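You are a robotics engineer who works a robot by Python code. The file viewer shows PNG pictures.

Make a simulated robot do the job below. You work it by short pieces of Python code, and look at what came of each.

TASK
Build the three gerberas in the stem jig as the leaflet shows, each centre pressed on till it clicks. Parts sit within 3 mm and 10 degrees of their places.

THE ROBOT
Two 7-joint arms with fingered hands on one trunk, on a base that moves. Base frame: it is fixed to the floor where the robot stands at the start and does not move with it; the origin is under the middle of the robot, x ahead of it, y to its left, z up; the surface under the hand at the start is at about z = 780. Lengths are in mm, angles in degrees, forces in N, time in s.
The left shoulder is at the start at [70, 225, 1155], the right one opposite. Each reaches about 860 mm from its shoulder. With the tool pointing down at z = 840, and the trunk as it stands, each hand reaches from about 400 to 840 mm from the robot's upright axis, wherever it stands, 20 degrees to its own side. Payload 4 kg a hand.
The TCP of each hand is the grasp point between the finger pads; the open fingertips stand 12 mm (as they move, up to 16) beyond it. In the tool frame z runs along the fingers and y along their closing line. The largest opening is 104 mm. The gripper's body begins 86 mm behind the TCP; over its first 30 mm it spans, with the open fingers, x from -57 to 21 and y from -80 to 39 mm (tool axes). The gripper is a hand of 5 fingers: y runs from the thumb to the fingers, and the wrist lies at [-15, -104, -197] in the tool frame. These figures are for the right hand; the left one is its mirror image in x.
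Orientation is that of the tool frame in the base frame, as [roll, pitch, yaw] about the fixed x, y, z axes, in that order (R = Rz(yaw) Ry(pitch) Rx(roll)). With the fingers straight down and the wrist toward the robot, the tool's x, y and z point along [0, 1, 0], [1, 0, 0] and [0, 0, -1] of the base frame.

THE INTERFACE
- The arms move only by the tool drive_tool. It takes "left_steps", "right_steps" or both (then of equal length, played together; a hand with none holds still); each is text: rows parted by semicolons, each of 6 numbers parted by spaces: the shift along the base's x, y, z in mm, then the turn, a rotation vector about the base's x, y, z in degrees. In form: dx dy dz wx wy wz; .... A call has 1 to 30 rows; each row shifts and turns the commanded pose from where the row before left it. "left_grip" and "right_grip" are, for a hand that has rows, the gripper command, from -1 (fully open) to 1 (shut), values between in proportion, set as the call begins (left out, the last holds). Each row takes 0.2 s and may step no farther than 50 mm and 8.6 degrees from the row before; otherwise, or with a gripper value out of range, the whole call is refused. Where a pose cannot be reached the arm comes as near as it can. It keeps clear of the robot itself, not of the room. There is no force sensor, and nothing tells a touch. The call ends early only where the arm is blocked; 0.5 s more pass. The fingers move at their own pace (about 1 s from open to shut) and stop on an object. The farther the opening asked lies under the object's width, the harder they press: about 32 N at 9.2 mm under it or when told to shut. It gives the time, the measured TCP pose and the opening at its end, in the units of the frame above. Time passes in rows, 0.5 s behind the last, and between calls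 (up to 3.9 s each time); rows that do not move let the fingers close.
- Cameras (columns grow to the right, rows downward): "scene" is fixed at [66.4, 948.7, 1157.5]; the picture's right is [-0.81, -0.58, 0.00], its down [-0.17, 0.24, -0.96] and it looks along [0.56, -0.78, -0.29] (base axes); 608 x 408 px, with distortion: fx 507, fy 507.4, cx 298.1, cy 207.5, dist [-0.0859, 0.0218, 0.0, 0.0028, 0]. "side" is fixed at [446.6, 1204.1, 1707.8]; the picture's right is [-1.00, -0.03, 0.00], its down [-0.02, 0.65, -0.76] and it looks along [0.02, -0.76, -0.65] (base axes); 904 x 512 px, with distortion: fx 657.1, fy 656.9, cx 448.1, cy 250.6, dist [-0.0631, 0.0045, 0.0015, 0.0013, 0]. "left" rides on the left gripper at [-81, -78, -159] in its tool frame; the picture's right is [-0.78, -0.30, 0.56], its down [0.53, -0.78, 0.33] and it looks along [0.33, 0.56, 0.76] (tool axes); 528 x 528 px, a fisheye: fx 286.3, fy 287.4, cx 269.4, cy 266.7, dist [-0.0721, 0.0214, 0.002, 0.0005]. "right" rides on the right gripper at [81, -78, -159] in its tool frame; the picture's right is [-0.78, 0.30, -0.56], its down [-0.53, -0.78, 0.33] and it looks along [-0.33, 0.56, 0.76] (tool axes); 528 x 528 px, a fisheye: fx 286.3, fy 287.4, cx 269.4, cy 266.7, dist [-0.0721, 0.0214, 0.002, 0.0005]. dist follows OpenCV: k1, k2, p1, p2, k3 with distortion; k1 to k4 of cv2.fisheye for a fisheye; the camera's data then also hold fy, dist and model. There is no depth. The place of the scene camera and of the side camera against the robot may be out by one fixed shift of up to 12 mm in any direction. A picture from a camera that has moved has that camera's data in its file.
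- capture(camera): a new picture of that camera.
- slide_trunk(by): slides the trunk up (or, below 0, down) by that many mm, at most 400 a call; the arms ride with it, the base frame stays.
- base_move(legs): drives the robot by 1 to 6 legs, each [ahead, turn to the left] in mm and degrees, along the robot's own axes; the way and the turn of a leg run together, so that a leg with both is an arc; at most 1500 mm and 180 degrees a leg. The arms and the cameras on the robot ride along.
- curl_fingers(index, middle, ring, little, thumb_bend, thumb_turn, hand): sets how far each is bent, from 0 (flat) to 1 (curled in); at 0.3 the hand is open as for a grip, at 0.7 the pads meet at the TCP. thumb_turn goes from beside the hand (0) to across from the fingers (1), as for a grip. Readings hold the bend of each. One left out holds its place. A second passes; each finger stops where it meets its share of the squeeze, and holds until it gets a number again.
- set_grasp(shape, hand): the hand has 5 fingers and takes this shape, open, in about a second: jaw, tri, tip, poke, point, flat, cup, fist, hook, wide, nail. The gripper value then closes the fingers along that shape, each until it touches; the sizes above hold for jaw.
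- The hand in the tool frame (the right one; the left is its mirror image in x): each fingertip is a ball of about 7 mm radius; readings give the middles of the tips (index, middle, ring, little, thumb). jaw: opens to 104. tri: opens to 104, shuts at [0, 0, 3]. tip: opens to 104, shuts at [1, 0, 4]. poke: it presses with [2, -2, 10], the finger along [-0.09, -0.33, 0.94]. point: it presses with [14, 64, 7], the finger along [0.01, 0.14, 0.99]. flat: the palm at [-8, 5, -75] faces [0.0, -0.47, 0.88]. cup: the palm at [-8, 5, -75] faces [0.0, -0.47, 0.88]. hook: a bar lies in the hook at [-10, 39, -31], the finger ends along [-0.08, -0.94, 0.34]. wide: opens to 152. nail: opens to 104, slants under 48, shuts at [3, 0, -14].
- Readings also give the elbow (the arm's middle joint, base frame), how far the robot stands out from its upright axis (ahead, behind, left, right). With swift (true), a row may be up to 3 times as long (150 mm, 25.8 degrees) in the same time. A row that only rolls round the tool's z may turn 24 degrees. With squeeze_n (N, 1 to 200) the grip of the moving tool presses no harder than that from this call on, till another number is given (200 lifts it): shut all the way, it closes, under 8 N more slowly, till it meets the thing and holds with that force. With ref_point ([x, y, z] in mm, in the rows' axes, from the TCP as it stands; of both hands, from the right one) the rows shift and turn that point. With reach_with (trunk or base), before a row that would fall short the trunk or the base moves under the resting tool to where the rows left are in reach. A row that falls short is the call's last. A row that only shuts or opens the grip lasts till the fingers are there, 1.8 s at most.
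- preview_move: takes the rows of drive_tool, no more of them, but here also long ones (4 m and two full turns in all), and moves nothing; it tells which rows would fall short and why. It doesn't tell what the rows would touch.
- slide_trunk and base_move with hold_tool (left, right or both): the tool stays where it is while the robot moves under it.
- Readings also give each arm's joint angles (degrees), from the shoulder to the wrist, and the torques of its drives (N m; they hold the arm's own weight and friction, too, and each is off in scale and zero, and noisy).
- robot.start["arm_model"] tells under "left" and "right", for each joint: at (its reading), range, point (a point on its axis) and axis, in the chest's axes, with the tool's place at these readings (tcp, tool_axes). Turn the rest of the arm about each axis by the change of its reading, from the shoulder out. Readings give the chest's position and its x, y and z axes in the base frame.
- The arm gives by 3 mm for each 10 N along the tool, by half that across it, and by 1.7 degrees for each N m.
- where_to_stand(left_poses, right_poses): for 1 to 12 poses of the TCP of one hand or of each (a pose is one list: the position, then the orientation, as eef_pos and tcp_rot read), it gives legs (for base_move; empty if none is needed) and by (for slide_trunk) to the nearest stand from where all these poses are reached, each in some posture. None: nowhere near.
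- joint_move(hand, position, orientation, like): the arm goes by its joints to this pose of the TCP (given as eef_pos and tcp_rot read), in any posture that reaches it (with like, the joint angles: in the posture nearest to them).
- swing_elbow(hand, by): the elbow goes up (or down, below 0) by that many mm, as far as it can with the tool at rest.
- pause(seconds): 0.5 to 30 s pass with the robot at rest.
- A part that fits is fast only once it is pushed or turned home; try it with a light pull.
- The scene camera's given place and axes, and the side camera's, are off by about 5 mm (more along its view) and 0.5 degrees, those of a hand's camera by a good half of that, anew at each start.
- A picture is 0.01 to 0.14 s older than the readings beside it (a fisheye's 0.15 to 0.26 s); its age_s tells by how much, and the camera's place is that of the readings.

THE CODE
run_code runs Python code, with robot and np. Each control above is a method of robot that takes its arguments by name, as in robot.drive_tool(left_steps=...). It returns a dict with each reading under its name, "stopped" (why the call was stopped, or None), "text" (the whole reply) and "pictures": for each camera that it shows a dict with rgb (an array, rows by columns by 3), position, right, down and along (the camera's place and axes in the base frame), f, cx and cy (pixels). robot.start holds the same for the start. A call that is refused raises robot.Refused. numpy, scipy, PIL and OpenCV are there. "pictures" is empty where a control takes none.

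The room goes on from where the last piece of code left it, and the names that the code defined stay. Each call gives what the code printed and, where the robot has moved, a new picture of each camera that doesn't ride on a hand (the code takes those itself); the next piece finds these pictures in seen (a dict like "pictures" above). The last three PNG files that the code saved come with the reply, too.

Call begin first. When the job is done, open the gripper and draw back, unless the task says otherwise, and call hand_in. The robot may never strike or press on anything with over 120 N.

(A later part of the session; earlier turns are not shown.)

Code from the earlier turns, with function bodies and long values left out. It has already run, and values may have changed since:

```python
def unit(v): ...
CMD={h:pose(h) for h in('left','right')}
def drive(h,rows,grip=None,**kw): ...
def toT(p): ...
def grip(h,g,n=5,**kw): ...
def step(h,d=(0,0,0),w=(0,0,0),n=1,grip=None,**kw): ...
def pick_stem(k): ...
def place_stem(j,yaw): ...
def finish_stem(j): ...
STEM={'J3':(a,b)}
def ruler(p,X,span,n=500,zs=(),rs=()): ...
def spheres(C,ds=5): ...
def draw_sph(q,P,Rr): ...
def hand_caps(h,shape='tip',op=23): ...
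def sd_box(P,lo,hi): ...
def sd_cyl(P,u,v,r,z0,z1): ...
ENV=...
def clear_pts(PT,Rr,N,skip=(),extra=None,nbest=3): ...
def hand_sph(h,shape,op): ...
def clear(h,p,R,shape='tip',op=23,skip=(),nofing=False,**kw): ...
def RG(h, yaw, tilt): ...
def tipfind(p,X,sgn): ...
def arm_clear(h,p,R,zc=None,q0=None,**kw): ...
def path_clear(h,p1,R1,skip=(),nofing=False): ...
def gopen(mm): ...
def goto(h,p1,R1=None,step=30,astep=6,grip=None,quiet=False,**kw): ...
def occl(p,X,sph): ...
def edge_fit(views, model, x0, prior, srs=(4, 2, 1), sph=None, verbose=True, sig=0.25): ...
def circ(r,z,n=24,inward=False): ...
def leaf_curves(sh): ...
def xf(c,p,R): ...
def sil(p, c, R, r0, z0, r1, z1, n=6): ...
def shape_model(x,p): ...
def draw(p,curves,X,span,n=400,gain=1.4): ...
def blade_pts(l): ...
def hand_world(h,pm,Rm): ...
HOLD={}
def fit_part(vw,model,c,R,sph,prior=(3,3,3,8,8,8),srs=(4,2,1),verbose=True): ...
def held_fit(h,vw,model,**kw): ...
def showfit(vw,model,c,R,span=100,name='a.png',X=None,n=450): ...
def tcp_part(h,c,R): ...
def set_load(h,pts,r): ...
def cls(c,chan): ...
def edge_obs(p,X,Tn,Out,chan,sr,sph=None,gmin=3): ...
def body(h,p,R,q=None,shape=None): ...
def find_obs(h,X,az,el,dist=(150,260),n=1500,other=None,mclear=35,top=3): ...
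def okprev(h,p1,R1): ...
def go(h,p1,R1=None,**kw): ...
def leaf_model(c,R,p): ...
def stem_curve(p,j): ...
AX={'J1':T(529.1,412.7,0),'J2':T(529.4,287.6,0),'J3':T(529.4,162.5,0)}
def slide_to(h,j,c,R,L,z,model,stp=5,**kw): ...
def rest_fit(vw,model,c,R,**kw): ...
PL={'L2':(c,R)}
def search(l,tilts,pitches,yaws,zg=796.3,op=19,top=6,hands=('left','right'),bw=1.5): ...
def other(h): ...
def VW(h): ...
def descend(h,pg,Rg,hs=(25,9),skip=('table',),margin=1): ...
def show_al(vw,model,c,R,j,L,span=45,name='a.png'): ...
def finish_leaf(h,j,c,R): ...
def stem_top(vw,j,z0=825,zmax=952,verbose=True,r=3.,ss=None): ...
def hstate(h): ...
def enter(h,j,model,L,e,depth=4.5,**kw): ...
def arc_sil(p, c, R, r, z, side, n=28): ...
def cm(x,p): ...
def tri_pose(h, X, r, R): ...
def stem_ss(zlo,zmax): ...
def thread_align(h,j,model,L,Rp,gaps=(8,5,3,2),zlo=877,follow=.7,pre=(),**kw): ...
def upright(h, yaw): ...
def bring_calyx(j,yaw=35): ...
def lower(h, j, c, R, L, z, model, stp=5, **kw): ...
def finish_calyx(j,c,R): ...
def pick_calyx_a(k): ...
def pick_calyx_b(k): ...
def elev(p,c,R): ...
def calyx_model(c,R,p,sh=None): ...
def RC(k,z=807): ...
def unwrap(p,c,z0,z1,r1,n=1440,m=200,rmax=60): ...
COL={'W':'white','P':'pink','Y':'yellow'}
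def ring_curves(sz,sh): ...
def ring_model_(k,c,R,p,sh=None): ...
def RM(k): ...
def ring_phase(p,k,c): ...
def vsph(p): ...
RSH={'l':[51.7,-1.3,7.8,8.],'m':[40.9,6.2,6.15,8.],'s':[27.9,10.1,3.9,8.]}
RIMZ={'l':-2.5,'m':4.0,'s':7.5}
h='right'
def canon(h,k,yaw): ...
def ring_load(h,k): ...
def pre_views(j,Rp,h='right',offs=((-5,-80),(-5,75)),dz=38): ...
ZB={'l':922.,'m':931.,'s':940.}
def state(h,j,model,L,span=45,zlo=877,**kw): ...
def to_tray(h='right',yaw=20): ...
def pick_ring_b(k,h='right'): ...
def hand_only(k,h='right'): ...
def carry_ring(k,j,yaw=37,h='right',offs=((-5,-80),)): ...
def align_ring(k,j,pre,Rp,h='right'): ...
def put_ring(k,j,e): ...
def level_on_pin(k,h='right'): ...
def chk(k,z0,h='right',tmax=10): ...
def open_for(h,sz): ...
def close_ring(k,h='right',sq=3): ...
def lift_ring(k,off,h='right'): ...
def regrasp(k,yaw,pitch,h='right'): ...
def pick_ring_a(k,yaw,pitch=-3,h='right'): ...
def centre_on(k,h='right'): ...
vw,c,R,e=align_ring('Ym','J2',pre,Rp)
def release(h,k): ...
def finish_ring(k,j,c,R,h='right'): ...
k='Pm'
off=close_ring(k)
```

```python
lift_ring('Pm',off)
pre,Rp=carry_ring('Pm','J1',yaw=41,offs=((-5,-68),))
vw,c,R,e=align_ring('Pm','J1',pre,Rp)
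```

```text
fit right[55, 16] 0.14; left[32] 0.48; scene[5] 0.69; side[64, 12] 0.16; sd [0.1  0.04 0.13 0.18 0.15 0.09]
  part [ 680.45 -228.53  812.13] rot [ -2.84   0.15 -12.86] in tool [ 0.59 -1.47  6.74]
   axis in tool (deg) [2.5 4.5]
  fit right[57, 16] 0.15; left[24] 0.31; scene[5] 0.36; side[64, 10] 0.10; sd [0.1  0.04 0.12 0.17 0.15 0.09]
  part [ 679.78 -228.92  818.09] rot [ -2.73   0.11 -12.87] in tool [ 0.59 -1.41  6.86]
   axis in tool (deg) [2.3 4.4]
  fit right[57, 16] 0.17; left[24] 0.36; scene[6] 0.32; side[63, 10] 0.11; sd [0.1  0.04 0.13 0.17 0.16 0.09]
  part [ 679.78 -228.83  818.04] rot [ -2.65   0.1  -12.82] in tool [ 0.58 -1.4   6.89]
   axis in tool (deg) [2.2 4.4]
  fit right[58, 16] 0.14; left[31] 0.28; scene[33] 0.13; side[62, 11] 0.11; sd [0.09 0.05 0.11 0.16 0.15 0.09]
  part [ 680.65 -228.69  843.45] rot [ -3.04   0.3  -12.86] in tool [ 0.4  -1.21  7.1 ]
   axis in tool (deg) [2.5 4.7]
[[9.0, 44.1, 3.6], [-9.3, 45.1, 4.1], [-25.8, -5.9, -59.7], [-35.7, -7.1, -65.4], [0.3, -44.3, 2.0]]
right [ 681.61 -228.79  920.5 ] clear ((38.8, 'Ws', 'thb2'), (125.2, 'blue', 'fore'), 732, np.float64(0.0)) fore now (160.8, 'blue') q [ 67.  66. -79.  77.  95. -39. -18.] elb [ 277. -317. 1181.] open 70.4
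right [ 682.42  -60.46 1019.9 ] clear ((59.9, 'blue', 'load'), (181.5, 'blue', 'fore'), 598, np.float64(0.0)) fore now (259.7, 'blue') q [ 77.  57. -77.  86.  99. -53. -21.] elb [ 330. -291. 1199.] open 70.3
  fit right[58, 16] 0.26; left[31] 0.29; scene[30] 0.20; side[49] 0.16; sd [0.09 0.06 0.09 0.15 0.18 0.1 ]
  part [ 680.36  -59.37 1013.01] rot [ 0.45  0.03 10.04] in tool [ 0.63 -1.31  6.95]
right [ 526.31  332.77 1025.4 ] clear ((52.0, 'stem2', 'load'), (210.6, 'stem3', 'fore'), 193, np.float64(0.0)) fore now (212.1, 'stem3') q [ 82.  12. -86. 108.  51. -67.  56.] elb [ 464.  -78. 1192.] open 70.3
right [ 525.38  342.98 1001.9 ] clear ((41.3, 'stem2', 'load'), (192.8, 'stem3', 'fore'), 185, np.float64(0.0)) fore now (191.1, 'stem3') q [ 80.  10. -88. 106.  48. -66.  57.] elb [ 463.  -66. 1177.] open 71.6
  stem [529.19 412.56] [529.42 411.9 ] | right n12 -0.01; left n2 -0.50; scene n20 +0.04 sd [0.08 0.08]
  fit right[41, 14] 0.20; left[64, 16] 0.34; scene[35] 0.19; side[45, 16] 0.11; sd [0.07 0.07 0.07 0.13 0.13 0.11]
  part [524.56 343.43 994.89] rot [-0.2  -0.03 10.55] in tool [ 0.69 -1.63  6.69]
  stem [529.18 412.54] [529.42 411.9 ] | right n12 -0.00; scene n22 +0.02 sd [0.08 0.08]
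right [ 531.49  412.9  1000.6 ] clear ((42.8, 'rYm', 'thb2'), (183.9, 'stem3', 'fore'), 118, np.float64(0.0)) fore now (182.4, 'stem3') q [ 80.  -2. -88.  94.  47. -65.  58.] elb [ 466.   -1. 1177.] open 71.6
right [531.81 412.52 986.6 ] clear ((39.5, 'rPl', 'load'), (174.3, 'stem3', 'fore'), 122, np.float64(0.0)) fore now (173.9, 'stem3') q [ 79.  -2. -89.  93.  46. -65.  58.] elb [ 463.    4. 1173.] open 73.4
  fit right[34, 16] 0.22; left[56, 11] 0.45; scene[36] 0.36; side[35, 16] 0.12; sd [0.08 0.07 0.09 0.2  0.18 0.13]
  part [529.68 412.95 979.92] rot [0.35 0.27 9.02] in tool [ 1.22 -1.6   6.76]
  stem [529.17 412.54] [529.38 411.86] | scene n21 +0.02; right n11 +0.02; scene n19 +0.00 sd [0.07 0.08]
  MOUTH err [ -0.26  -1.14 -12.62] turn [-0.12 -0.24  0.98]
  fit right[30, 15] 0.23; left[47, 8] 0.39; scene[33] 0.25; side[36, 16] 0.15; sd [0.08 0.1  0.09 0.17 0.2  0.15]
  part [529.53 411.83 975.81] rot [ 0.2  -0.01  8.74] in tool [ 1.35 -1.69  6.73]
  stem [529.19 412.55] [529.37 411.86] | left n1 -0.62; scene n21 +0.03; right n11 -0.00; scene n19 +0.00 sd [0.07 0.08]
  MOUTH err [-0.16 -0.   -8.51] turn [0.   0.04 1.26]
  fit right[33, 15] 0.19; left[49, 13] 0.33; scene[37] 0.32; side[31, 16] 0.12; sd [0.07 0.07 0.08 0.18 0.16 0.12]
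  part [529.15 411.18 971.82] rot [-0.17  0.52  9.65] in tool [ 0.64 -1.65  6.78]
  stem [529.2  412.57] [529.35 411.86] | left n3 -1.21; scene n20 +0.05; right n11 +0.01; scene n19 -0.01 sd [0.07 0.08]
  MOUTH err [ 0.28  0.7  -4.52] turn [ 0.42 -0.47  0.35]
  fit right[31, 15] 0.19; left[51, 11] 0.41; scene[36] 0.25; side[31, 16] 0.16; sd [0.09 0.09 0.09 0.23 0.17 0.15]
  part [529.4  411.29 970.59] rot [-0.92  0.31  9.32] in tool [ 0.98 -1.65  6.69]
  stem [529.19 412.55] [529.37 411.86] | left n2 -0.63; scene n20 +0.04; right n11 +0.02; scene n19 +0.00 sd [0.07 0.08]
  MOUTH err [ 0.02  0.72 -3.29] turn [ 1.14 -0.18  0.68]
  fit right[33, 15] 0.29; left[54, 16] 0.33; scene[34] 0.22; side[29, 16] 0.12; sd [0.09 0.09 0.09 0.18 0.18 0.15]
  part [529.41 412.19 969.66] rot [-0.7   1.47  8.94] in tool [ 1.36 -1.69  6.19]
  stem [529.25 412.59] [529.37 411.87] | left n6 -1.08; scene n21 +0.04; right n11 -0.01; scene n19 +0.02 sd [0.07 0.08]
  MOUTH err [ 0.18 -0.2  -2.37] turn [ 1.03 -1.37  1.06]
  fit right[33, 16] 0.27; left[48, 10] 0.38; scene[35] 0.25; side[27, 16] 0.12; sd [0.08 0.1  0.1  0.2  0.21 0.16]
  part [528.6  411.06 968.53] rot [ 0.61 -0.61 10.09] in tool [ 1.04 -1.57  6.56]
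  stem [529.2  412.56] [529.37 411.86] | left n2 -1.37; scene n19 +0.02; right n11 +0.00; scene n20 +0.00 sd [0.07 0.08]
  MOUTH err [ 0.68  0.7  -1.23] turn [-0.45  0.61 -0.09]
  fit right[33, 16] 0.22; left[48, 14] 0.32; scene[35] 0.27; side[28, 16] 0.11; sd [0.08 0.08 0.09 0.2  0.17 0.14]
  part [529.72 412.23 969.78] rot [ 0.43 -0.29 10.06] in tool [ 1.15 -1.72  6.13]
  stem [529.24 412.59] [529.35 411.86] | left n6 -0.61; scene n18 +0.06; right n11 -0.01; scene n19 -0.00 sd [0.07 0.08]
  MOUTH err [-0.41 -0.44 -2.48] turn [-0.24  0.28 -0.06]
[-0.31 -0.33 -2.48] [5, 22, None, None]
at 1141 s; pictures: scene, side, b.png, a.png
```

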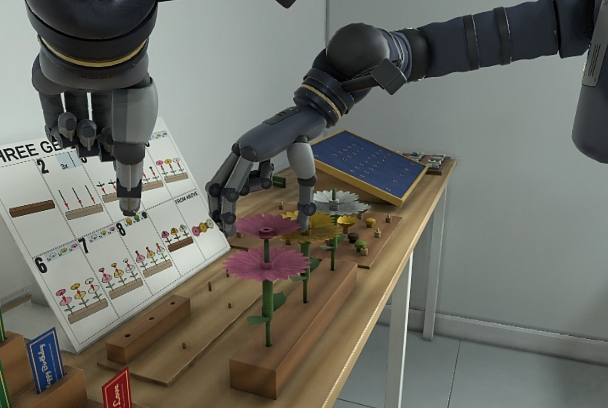

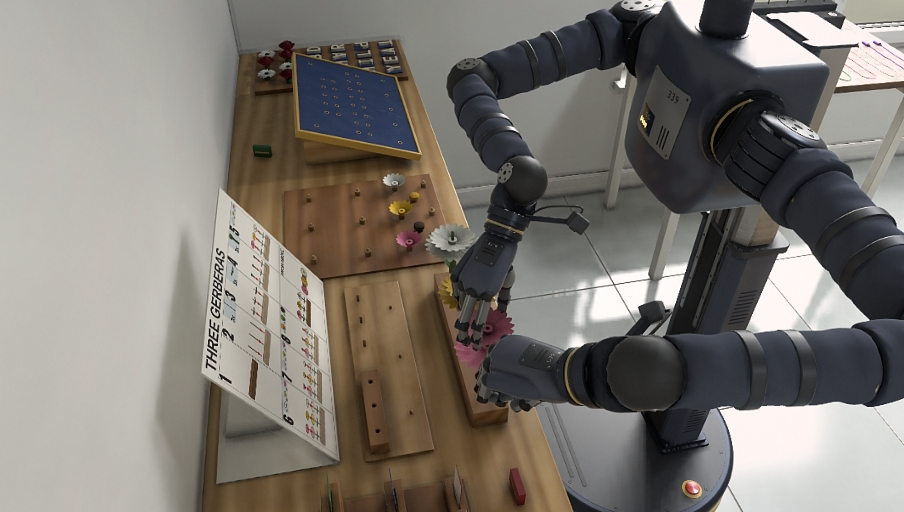

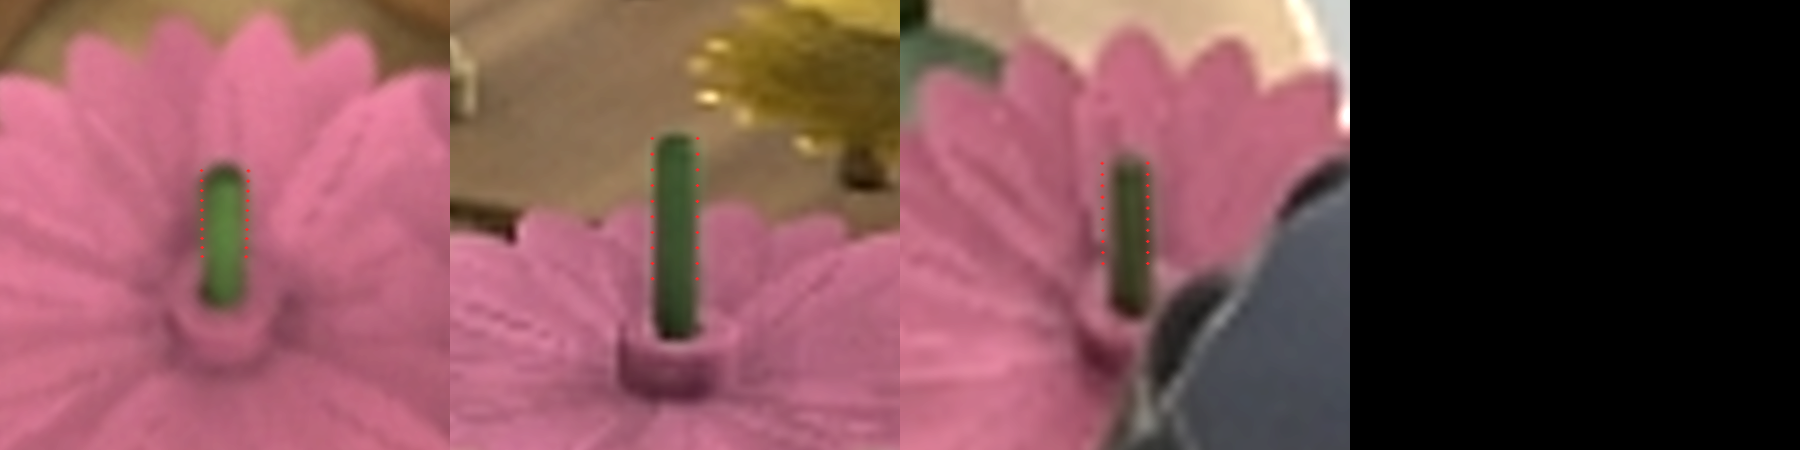

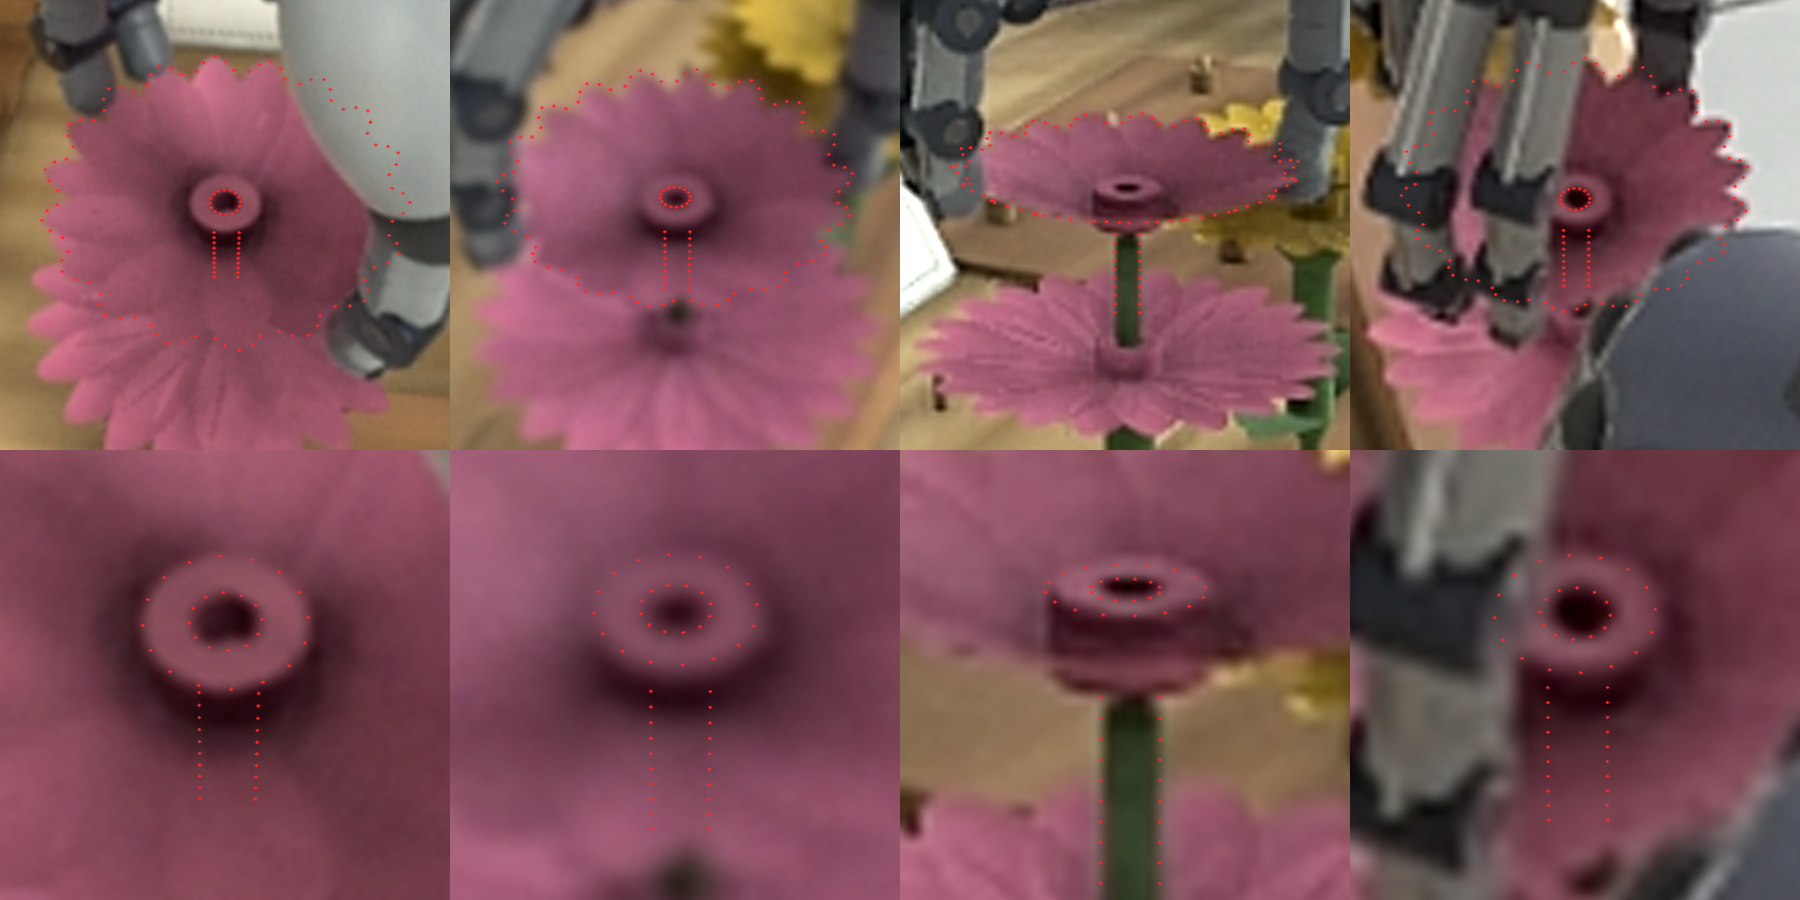

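```python
put_ring('Pm','J1',e)
```

```text
fit right[34, 16] 0.21; left[44, 10] 0.41; scene[38] 0.26; side[26, 16] 0.12; sd [0.08 0.09 0.09 0.21 0.18 0.14]
  part [530.41 411.36 963.63] rot [ 0.3  -0.33 10.31] in tool [ 1.14 -1.97  5.78]
  mouth [530.46 411.41 954.63] force [-0.17 -0.55 -0.38]
slip 0.43
clear ((31.0, 'rPl', np.str_('thb1')), (154.4, 'stem3', 'fore'), 129, np.float64(0.0))
  fit right[32, 16] 0.22; left[44, 16] 0.29; scene[36] 0.37; side[21, 16] 0.19; sd [0.1  0.09 0.09 0.25 0.17 0.15]
  part [528.14 413.14 956.  ] rot [-0.17 -0.09 10.4 ] in tool [ 0.72 -1.34  6.42]
  mouth [528.15 413.12 947.  ] force [0.46 0.31 0.13]
clear ((20.0, 'rPl', np.str_('thb1')), (147.7, 'stem2', 'fore'), 134, np.float64(0.0))
  fit right[28, 16] 0.30; left[38, 14] 0.41; scene[35] 0.22; side[16, 13] 0.17; sd [0.11 0.11 0.11 0.28 0.21 0.18]
  part [528.94 412.26 945.05] rot [ 0.66 -0.48 10.18] in tool [ 1.22 -1.64  6.61]
  stem [529.23 412.61] [529.2  411.78] | right n5 -0.03; left n4 -0.59; scene n13 +0.04 sd [0.13 0.09]
  mouth [529.   412.38 936.05] force [ 0.08 -0.41 -0.15]
clear ((15.1, 'rPl', np.str_('thb1')), (143.1, 'stem2', 'fore'), 135, np.float64(0.0))
  fit right[27, 16] 0.15; left[40, 16] 0.33; scene[36] 0.33; side[14, 16] 0.15; sd [0.1  0.11 0.12 0.26 0.21 0.19]
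  part [528.6  412.59 939.61] rot [-0.84  0.34 10.21] in tool [ 1.33 -1.59  6.2 ]
  stem [529.25 412.65] [528.97 411.95] | right n8 -0.01; left n8 -0.27; scene n12 +0.07 sd [0.12 0.07]
  mouth [528.56 412.45 930.61] force [-0.55 -2.06  1.89]
right open 87.2 bend [0.35, 0.35, 0.95, 0.96, 0.37, 0.98] tips [[9.0, 52.7, 4.4], [-8.2, 51.6, 3.5], [-25.4, -6.8, -55.2], [-35.6, -7.9, -62.7], [0.0, -52.7, 2.4]]
right open 87.2 bend [0.35, 0.35, 0.95, 0.96, 0.37, 0.98] tips [[9.0, 52.7, 4.4], [-8.2, 51.6, 3.5], [-25.4, -6.8, -55.2], [-35.6, -7.9, -62.7], [0.0, -52.7, 2.4]]
  fit right[31, 15] 0.24; left[36, 15] 0.25; scene[40] 0.39; side[17, 14] 0.21; sd [0.1  0.11 0.12 0.25 0.23 0.2 ]
  rest [528.85 410.69 939.46] rot [ 0.47  0.86 10.36]
right [ 530.28  412.58 1028.9 ] clear ((23.5, 'rPl', 'thb2'), (178.8, 'stem3', 'fore'), 107, np.float64(0.0)) fore now (203.7, 'stem3') q [ 83.  -2. -86.  94.  50. -67.  56.] elb [ 466.    1. 1194.] open 87.2
  fit right[34, 13] 0.15; left[37, 16] 0.23; scene[44] 0.29; side[27, 16] 0.14; sd [0.09 0.11 0.13 0.29 0.22 0.18]
  rest [528.65 411.16 939.58] rot [ 0.46  0.13 10.88]
  stem [529.34 412.39] [529.49 410.5 ] | right n8 -0.04; left n7 -0.68; scene n14 +0.03 sd [0.11 0.08]
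at 1156 s; pictures: scene, side, a.png, b.png
```

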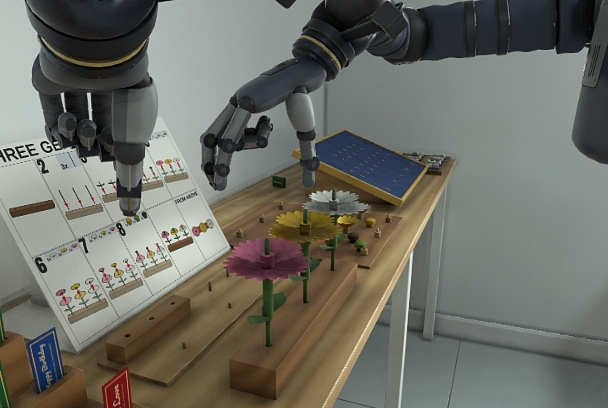

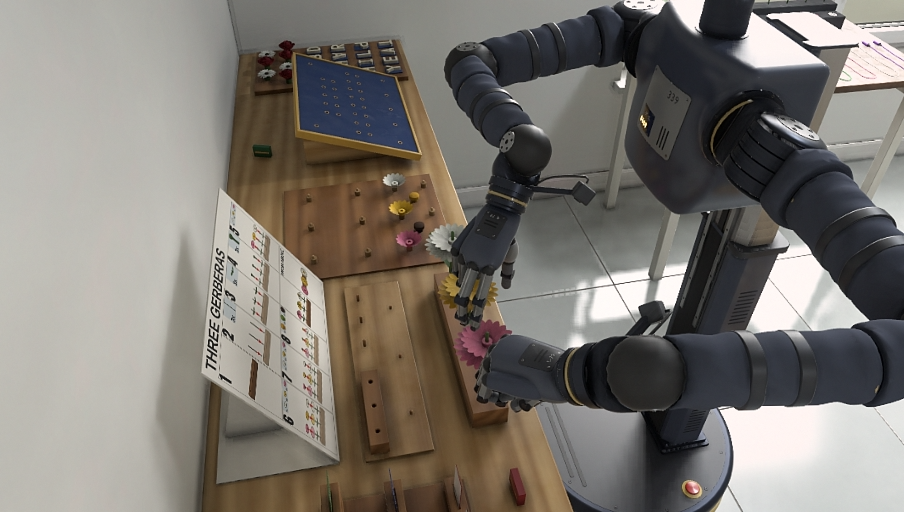

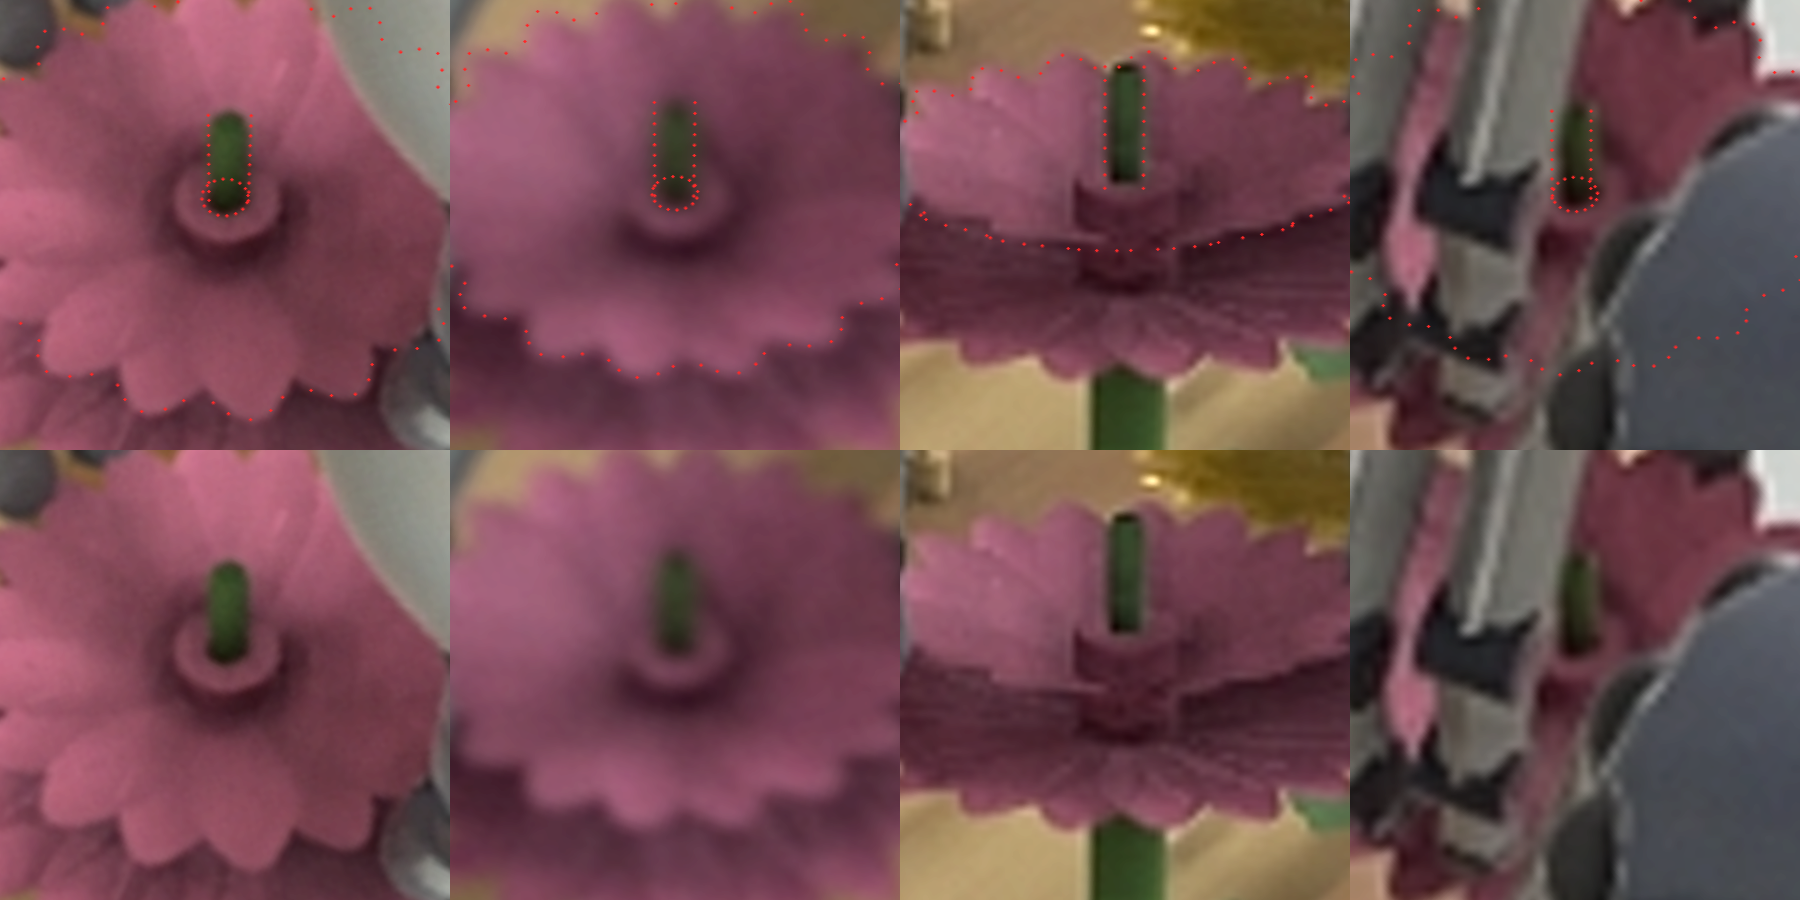

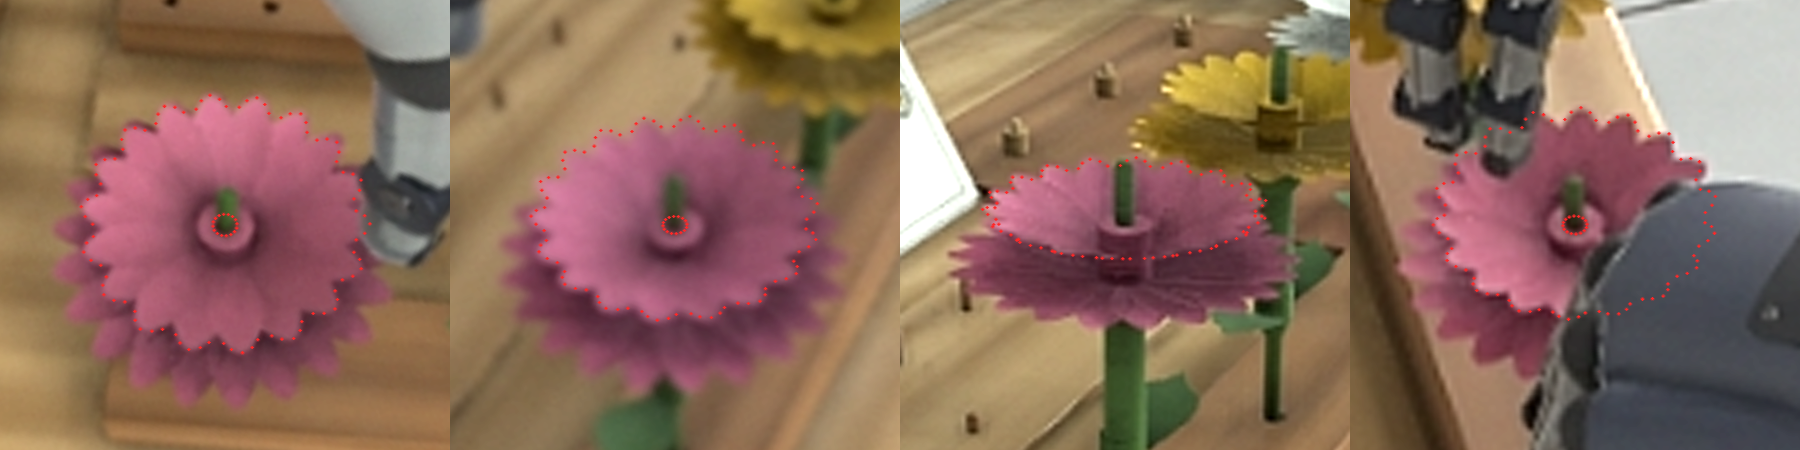

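```python
RIMZ['s']=8.8; ZB['s']=939.7; ZB['m']=930.8
to_tray(yaw=25); pick_ring_a('Ws',22,pitch=-2.5); off=close_ring('Ws')
```

```text
right [ 530.82  412.65 1039.8 ] clear ((79.0, 'rPm', 'thb2'), (212.0, 'stem3', 'fore'), 106, np.float64(0.0)) fore now (211.2, 'stem3') q [ 84.  -2. -85.  94.  52. -68.  56.] elb [ 468.    3. 1198.] open 87.2
right [ 679.89  -62.42 1028.4 ] clear ((65.6, 'stem2', 'thb2'), (214.6, 'stem3', 'fore'), 140, np.float64(0.0)) fore now (279.4, 'blue') q [ 83.  57. -81.  95.  78. -57.  14.] elb [ 332. -295. 1212.] open 87.2
right [ 591.41 -229.09  930.2 ] clear ((62.0, 'blue', 'thb2'), (172.5, 'blue', 'fore'), 608, np.float64(0.0)) fore now (173.4, 'blue') q [ 68.  82. -84.  98.  90. -35.  -9.] elb [ 199. -348. 1206.] open 87.2
right open 63.2 bend [0.46, 0.45, 0.95, 0.96, 0.46, 0.99] tips [[9.6, 37.5, 3.6], [-8.4, 39.0, 4.4], [-25.4, -6.8, -55.2], [-37.0, -8.2, -62.6], [0.4, -40.4, 3.7]]
right [ 590.42 -229.36  870.3 ] clear ((41.4, 'Ws', 'thb2'), (114.2, 'blue', 'fore'), 747, np.float64(0.0)) fore now (113.9, 'blue') q [ 65.  78. -90.  93.  92. -26. -13.] elb [ 217. -344. 1197.] open 63.9
right [ 589.23 -229.18  838.7 ] clear ((36.6, 'blue', 'palm0'), (85.7, 'blue', 'fore'), 753, np.float64(0.0)) fore now (85.2, 'blue') q [ 61.  76. -91.  90.  93. -22. -15.] elb [ 226. -338. 1185.] open 63.9
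  servo [ 0.3  -0.22  0.36] [-0.15  0.36 -0.09] 9
  servo [-0.56 -0.72  0.32] [ 0.1  -0.08 -0.09] 9
at grasp, off [-0.35  0.42  0.24] force [ 0.42  0.1  -0.67]
  centre err [ 0.95 -0.24 -0.74] 5
  centre err [ 0.61  0.79 -0.74] 5
  centre err [-0.2  -0.66  0.22] 5
ring in tool [-0.52 -1.54 12.35] [[9.2, 38.2, 3.8], [-8.4, 39.0, 4.4], [-25.4, -6.8, -55.2], [-37.0, -8.2, -62.6], [0.4, -40.4, 3.7]]
right open 48.1 bend [0.52, 0.52, 0.98, 0.99, 0.51, 1.0] tips [[9.1, 30.2, 4.7], [-8.4, 31.3, 4.8], [-25.2, -5.0, -60.0], [-35.2, -7.1, -65.4], [0.1, -33.2, 3.7]]
  fit right[46, 16] 0.19; left[25] 0.43; scene[18] 0.22; side[31, 9] 0.12; sd [0.15 0.07 0.18 0.35 0.24 0.2 ]
  part [ 589.63 -228.9   807.16] rot [ -5.25  -0.31 -15.1 ] in tool [ 0.19 -2.25 11.32]
off pin [-0.69 -0.14] tilt 5.240787318312021 axis [4.62 4.76]
at 1176 s; pictures: scene, side, a.png
```

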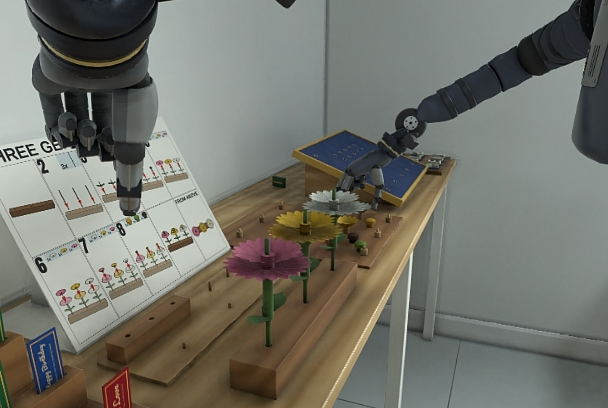

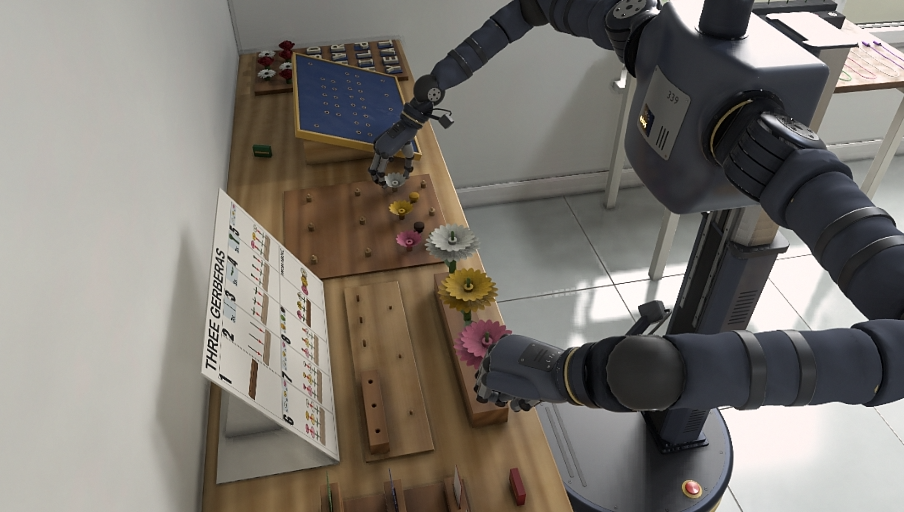

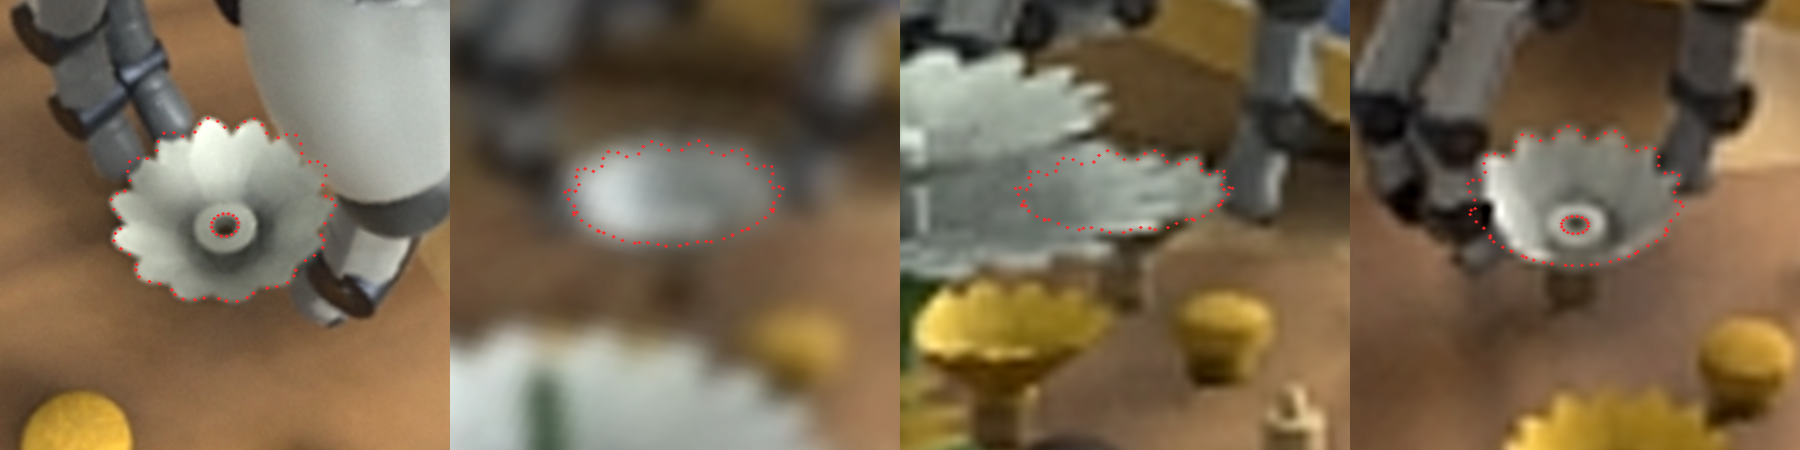

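```python
lift_ring('Ws',off)
```

```text
fit right[46, 16] 0.15; left[27] 0.42; scene[17] 0.12; side[31, 16] 0.10; sd [0.14 0.06 0.17 0.34 0.24 0.17]
  part [ 589.84 -228.82  810.46] rot [ -4.76   0.75 -15.16] in tool [ 0.52 -2.31 11.51]
   axis in tool (deg) [3.7 5.3]
  fit right[45, 16] 0.18; left[23] 0.52; scene[17] 0.08; side[31, 11] 0.13; sd [0.15 0.07 0.18 0.36 0.25 0.19]
  part [ 589.72 -229.11  816.75] rot [ -5.02   0.67 -15.18] in tool [ 0.39 -2.23 11.6 ]
   axis in tool (deg) [4.  5.4]
  fit right[46, 16] 0.18; left[24] 0.47; scene[17] 0.10; side[31, 11] 0.12; sd [0.15 0.07 0.18 0.36 0.25 0.19]
  part [ 589.66 -229.11  816.7 ] rot [ -5.     0.71 -15.19] in tool [ 0.39 -2.21 11.66]
   axis in tool (deg) [3.9 5.4]
  fit right[47, 16] 0.18; left[28] 0.35; scene[26] 0.15; side[31, 13] 0.07; sd [0.13 0.07 0.16 0.35 0.24 0.17]
  part [ 590.2  -229.24  840.72] rot [ -4.8    0.48 -15.21] in tool [ 0.29 -2.05 11.96]
   axis in tool (deg) [3.9 5.1]
[[9.1, 30.2, 4.7], [-8.4, 31.3, 4.8], [-25.6, -5.8, -61.3], [-35.2, -7.1, -65.4], [0.1, -33.2, 3.7]]
at 1184 s; pictures: scene, side, a.png
```

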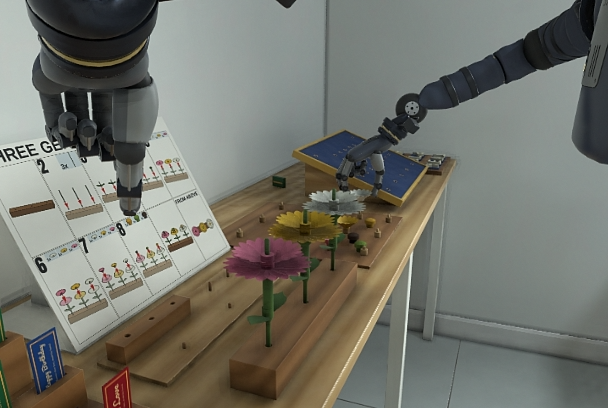

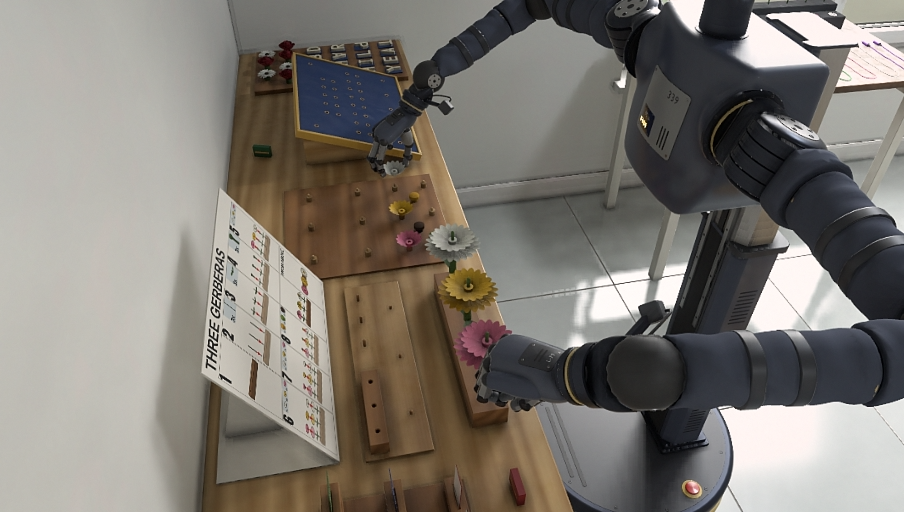

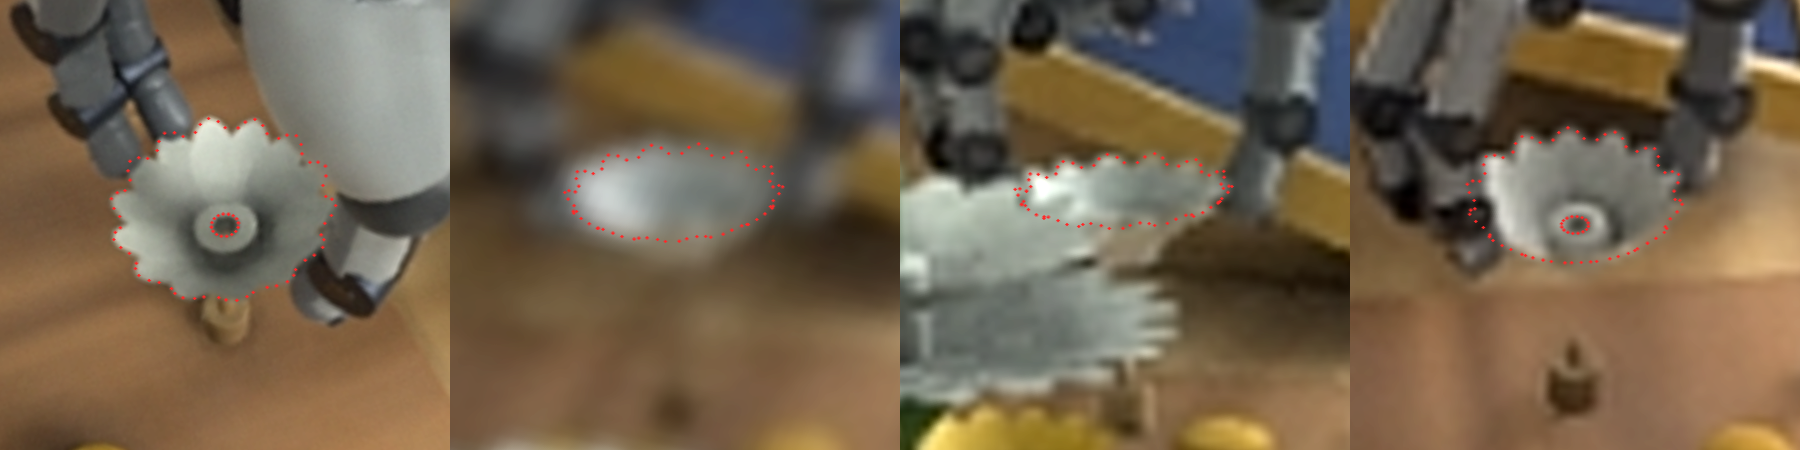

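```python
_cls0=cls
def cls(c,chan):
    if chan=='any': return -np.arange(c.shape[1])[None]/16.+0*c[...,0]
    return _cls0(c,chan)
def ring_model_(k,c,R,p,sh=None):
    sh=RSH[k[1]] if sh is None else sh; el=elev(p,c,R); X,Tn,Out=xf(ring_curves(k[1],sh),c,R)
    slope=np.arctan((sh[1]+7.5)/(sh[0]-8))
    if np.arcsin(np.clip(el,-1,1))<slope+.15:
        v=p['elc'][0]-p['position']; v=unit(v*[1,1,0]); Out=Out*(((X-c)@v)/sh[0]>-.2)[:,None]
    o=[(X,Tn,Out,COL[k[0]],1)]
    if el>.55: o+=[xf(circ(3.5,0,16,True),c,R)+('lum',.4)]
    if el>.65 and p['cam']=='right': o+=[xf(circ(8.05,0,20),c,R)+('lum',.5),(X,Tn,Out,'any',.4)]
    if k[1]=='s' and el<.4: o+=[sil(p,c,R,10.5,-6.6,20,1.8,5)+(COL[k[0]],.5)]
    return o
vw=VW(h); pm,Rm,c,R=held_fit(h,vw,RM('Ws'),srs=(2,1),prior=(1,1,1,2,2,1)); showfit(vw,RM('Ws'),c,R,80,name='c.png')
pre,Rp=carry_ring('Ws','J3',offs=((-5,-60),))
vw,c,R,e=align_ring('Ws','J3',pre,Rp)
```

```text
fit right[47, 16, 18, 52] 0.13; left[26] 0.37; scene[26, 3] 0.13; side[31, 13] 0.07; sd [0.12 0.06 0.15 0.31 0.21 0.16]
  part [ 590.07 -229.22  840.6 ] rot [ -4.73   0.57 -15.21] in tool [ 0.32 -2.13 11.94]
right [ 591.64 -229.45  919.6 ] clear ((37.7, 'pegWs', 'load'), (130.8, 'blue', 'fore'), 746, np.float64(0.0)) fore now (163.3, 'blue') q [ 67.  81. -85.  97.  91. -34. -10.] elb [ 201. -347. 1204.] open 48.0
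right [ 620.18  -60.01 1020.5 ] clear ((71.7, 'blue', 'load'), (184.2, 'blue', 'fore'), 597, np.float64(0.0)) fore now (282.2, 'blue') q [ 78.  68. -80. 111.  74. -49.  23.] elb [ 274. -325. 1206.] open 48.0
  fit right[44, 16, 20, 50] 0.12; left[17, 8] 0.17; scene[2, 6] 0.22; side[12] 0.20; sd [0.19 0.06 0.23 0.34 0.23 0.17]
  part [ 617.86  -59.56 1009.3 ] rot [  0.76   0.49 -13.07] in tool [ 0.56 -2.37 11.75]
right [ 525.59   82.73 1033.7 ] clear ((72.8, 'rWm', 'load'), (265.0, 'rWm', 'fore'), 457, np.float64(0.0)) fore now (265.7, 'rWm') q [ 78.  56. -80. 134.  52. -68.  59.] elb [ 336. -286. 1197.] open 48.0
right [ 525.1   102.81 1008.  ] clear ((44.1, 'rWm', 'load'), (236.2, 'rWm', 'fore'), 440, np.float64(0.0)) fore now (236.4, 'rWm') q [ 75.  52. -82. 133.  46. -68.  62.] elb [ 352. -273. 1181.] open 48.0
  stem [529.81 162.14] [531.08 160.26] | right n8 +0.05; scene n10 -0.20; side n8 +0.25 sd [0.13 0.1 ]
  fit right[37, 16, 20, 52] 0.12; left[7, 10] 0.15; scene[18, 5] 0.19; side[20, 16] 0.14; sd [0.11 0.06 0.13 0.3  0.2  0.19]
  part [523.65 102.69 996.5 ] rot [ -0.38   0.09 -12.57] in tool [ 0.71 -2.53 11.36]
  stem [529.84 162.14] [531.08 160.27] | right n8 +0.05; scene n12 -0.18; side n8 +0.25 sd [0.13 0.1 ]
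right [ 534.16  161.11 1004.8 ] clear ((37.3, 'rWm', 'load'), (215.1, 'rWm', 'fore'), 371, np.float64(0.0)) fore now (214.0, 'rWm') q [ 78.  46. -85. 122.  62. -52.  34.] elb [ 378. -251. 1187.] open 48.0
right [533.27 160.4  991.7 ] clear ((24.3, 'rWm', 'load'), (202.9, 'rWm', 'fore'), 373, np.float64(0.0)) fore now (202.4, 'rWm') q [ 76.  45. -86. 122.  60. -51.  33.] elb [ 375. -248. 1178.] open 48.0
  fit right[24, 15, 20, 54] 0.11; left[19] 0.29; scene[16, 9] 0.26; side[9, 14] 0.08; sd [0.13 0.08 0.15 0.39 0.25 0.23]
  part [530.24 160.52 979.89] rot [ 0.97 -0.17 13.36] in tool [ 1.07 -2.89 10.98]
  stem [529.84 162.16] [531.12 160.31] | scene n14 -0.16; side n7 +0.30; right n7 +0.10; scene n10 -0.15; side n7 +0.29 sd [0.1 0.1]
  MOUTH err [  0.88  -0.38 -12.6 ] turn [-0.45  0.44 -0.5 ]
  fit right[24, 15, 20, 53] 0.13; left[20, 8] 0.20; scene[13, 9] 0.24; side[9, 14] 0.09; sd [0.11 0.07 0.13 0.38 0.26 0.23]
  part [531.34 159.78 975.1 ] rot [ 0.79 -0.27 13.25] in tool [ 1.01 -2.8  11.07]
  stem [529.85 162.16] [531.15 160.31] | scene n15 -0.17; side n6 +0.32; right n7 +0.10; scene n9 -0.13; side n7 +0.31 sd [0.1 0.1]
  MOUTH err [-0.22  0.4  -7.81] turn [-0.28  0.56 -0.39]
  fit right[24, 15, 20, 53] 0.12; left[22] 0.20; scene[16, 9] 0.24; side[10, 15] 0.10; sd [0.11 0.07 0.14 0.35 0.26 0.23]
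  part [531.44 160.   972.71] rot [ 0.5  -0.08 13.32] in tool [ 1.05 -2.88 10.84]
  stem [529.84 162.16] [531.17 160.31] | scene n14 -0.16; side n5 +0.30; right n7 +0.09; scene n8 -0.09; side n7 +0.32 sd [0.11 0.1 ]
  MOUTH err [-0.27  0.22 -5.41] turn [ 0.03  0.41 -0.46]
  fit right[23, 16, 20, 54] 0.11; left[21] 0.13; scene[20, 9] 0.24; side[9, 16] 0.09; sd [0.11 0.08 0.13 0.35 0.25 0.22]
  part [530.82 160.3  970.22] rot [ 0.86 -0.07 13.23] in tool [ 1.09 -2.88 10.99]
  stem [529.83 162.15] [531.26 160.32] | scene n14 -0.16; side n3 +0.38; right n7 +0.08; scene n10 -0.09; side n7 +0.41 sd [0.11 0.1 ]
  MOUTH err [ 0.45 -0.13 -2.92] turn [-0.33  0.39 -0.37]
  fit right[25, 16, 20, 53] 0.10; left[21] 0.23; scene[21, 8] 0.24; side[9, 16] 0.09; sd [0.11 0.08 0.13 0.35 0.24 0.23]
  part [531.   160.48 970.13] rot [ 1.06  0.06 13.27] in tool [ 1.12 -2.87 10.99]
  stem [529.84 162.15] [531.18 160.29] | scene n8 -0.22; side n3 +0.31; right n7 +0.07; scene n9 -0.13; side n7 +0.33 sd [0.12 0.1 ]
  MOUTH err [ 0.21 -0.36 -2.83] turn [-0.5   0.21 -0.41]
[ 0.12 -0.22 -2.83] [22, 23, None, None]
at 1204 s; pictures: scene, side, c.png, b.png, a.png
```

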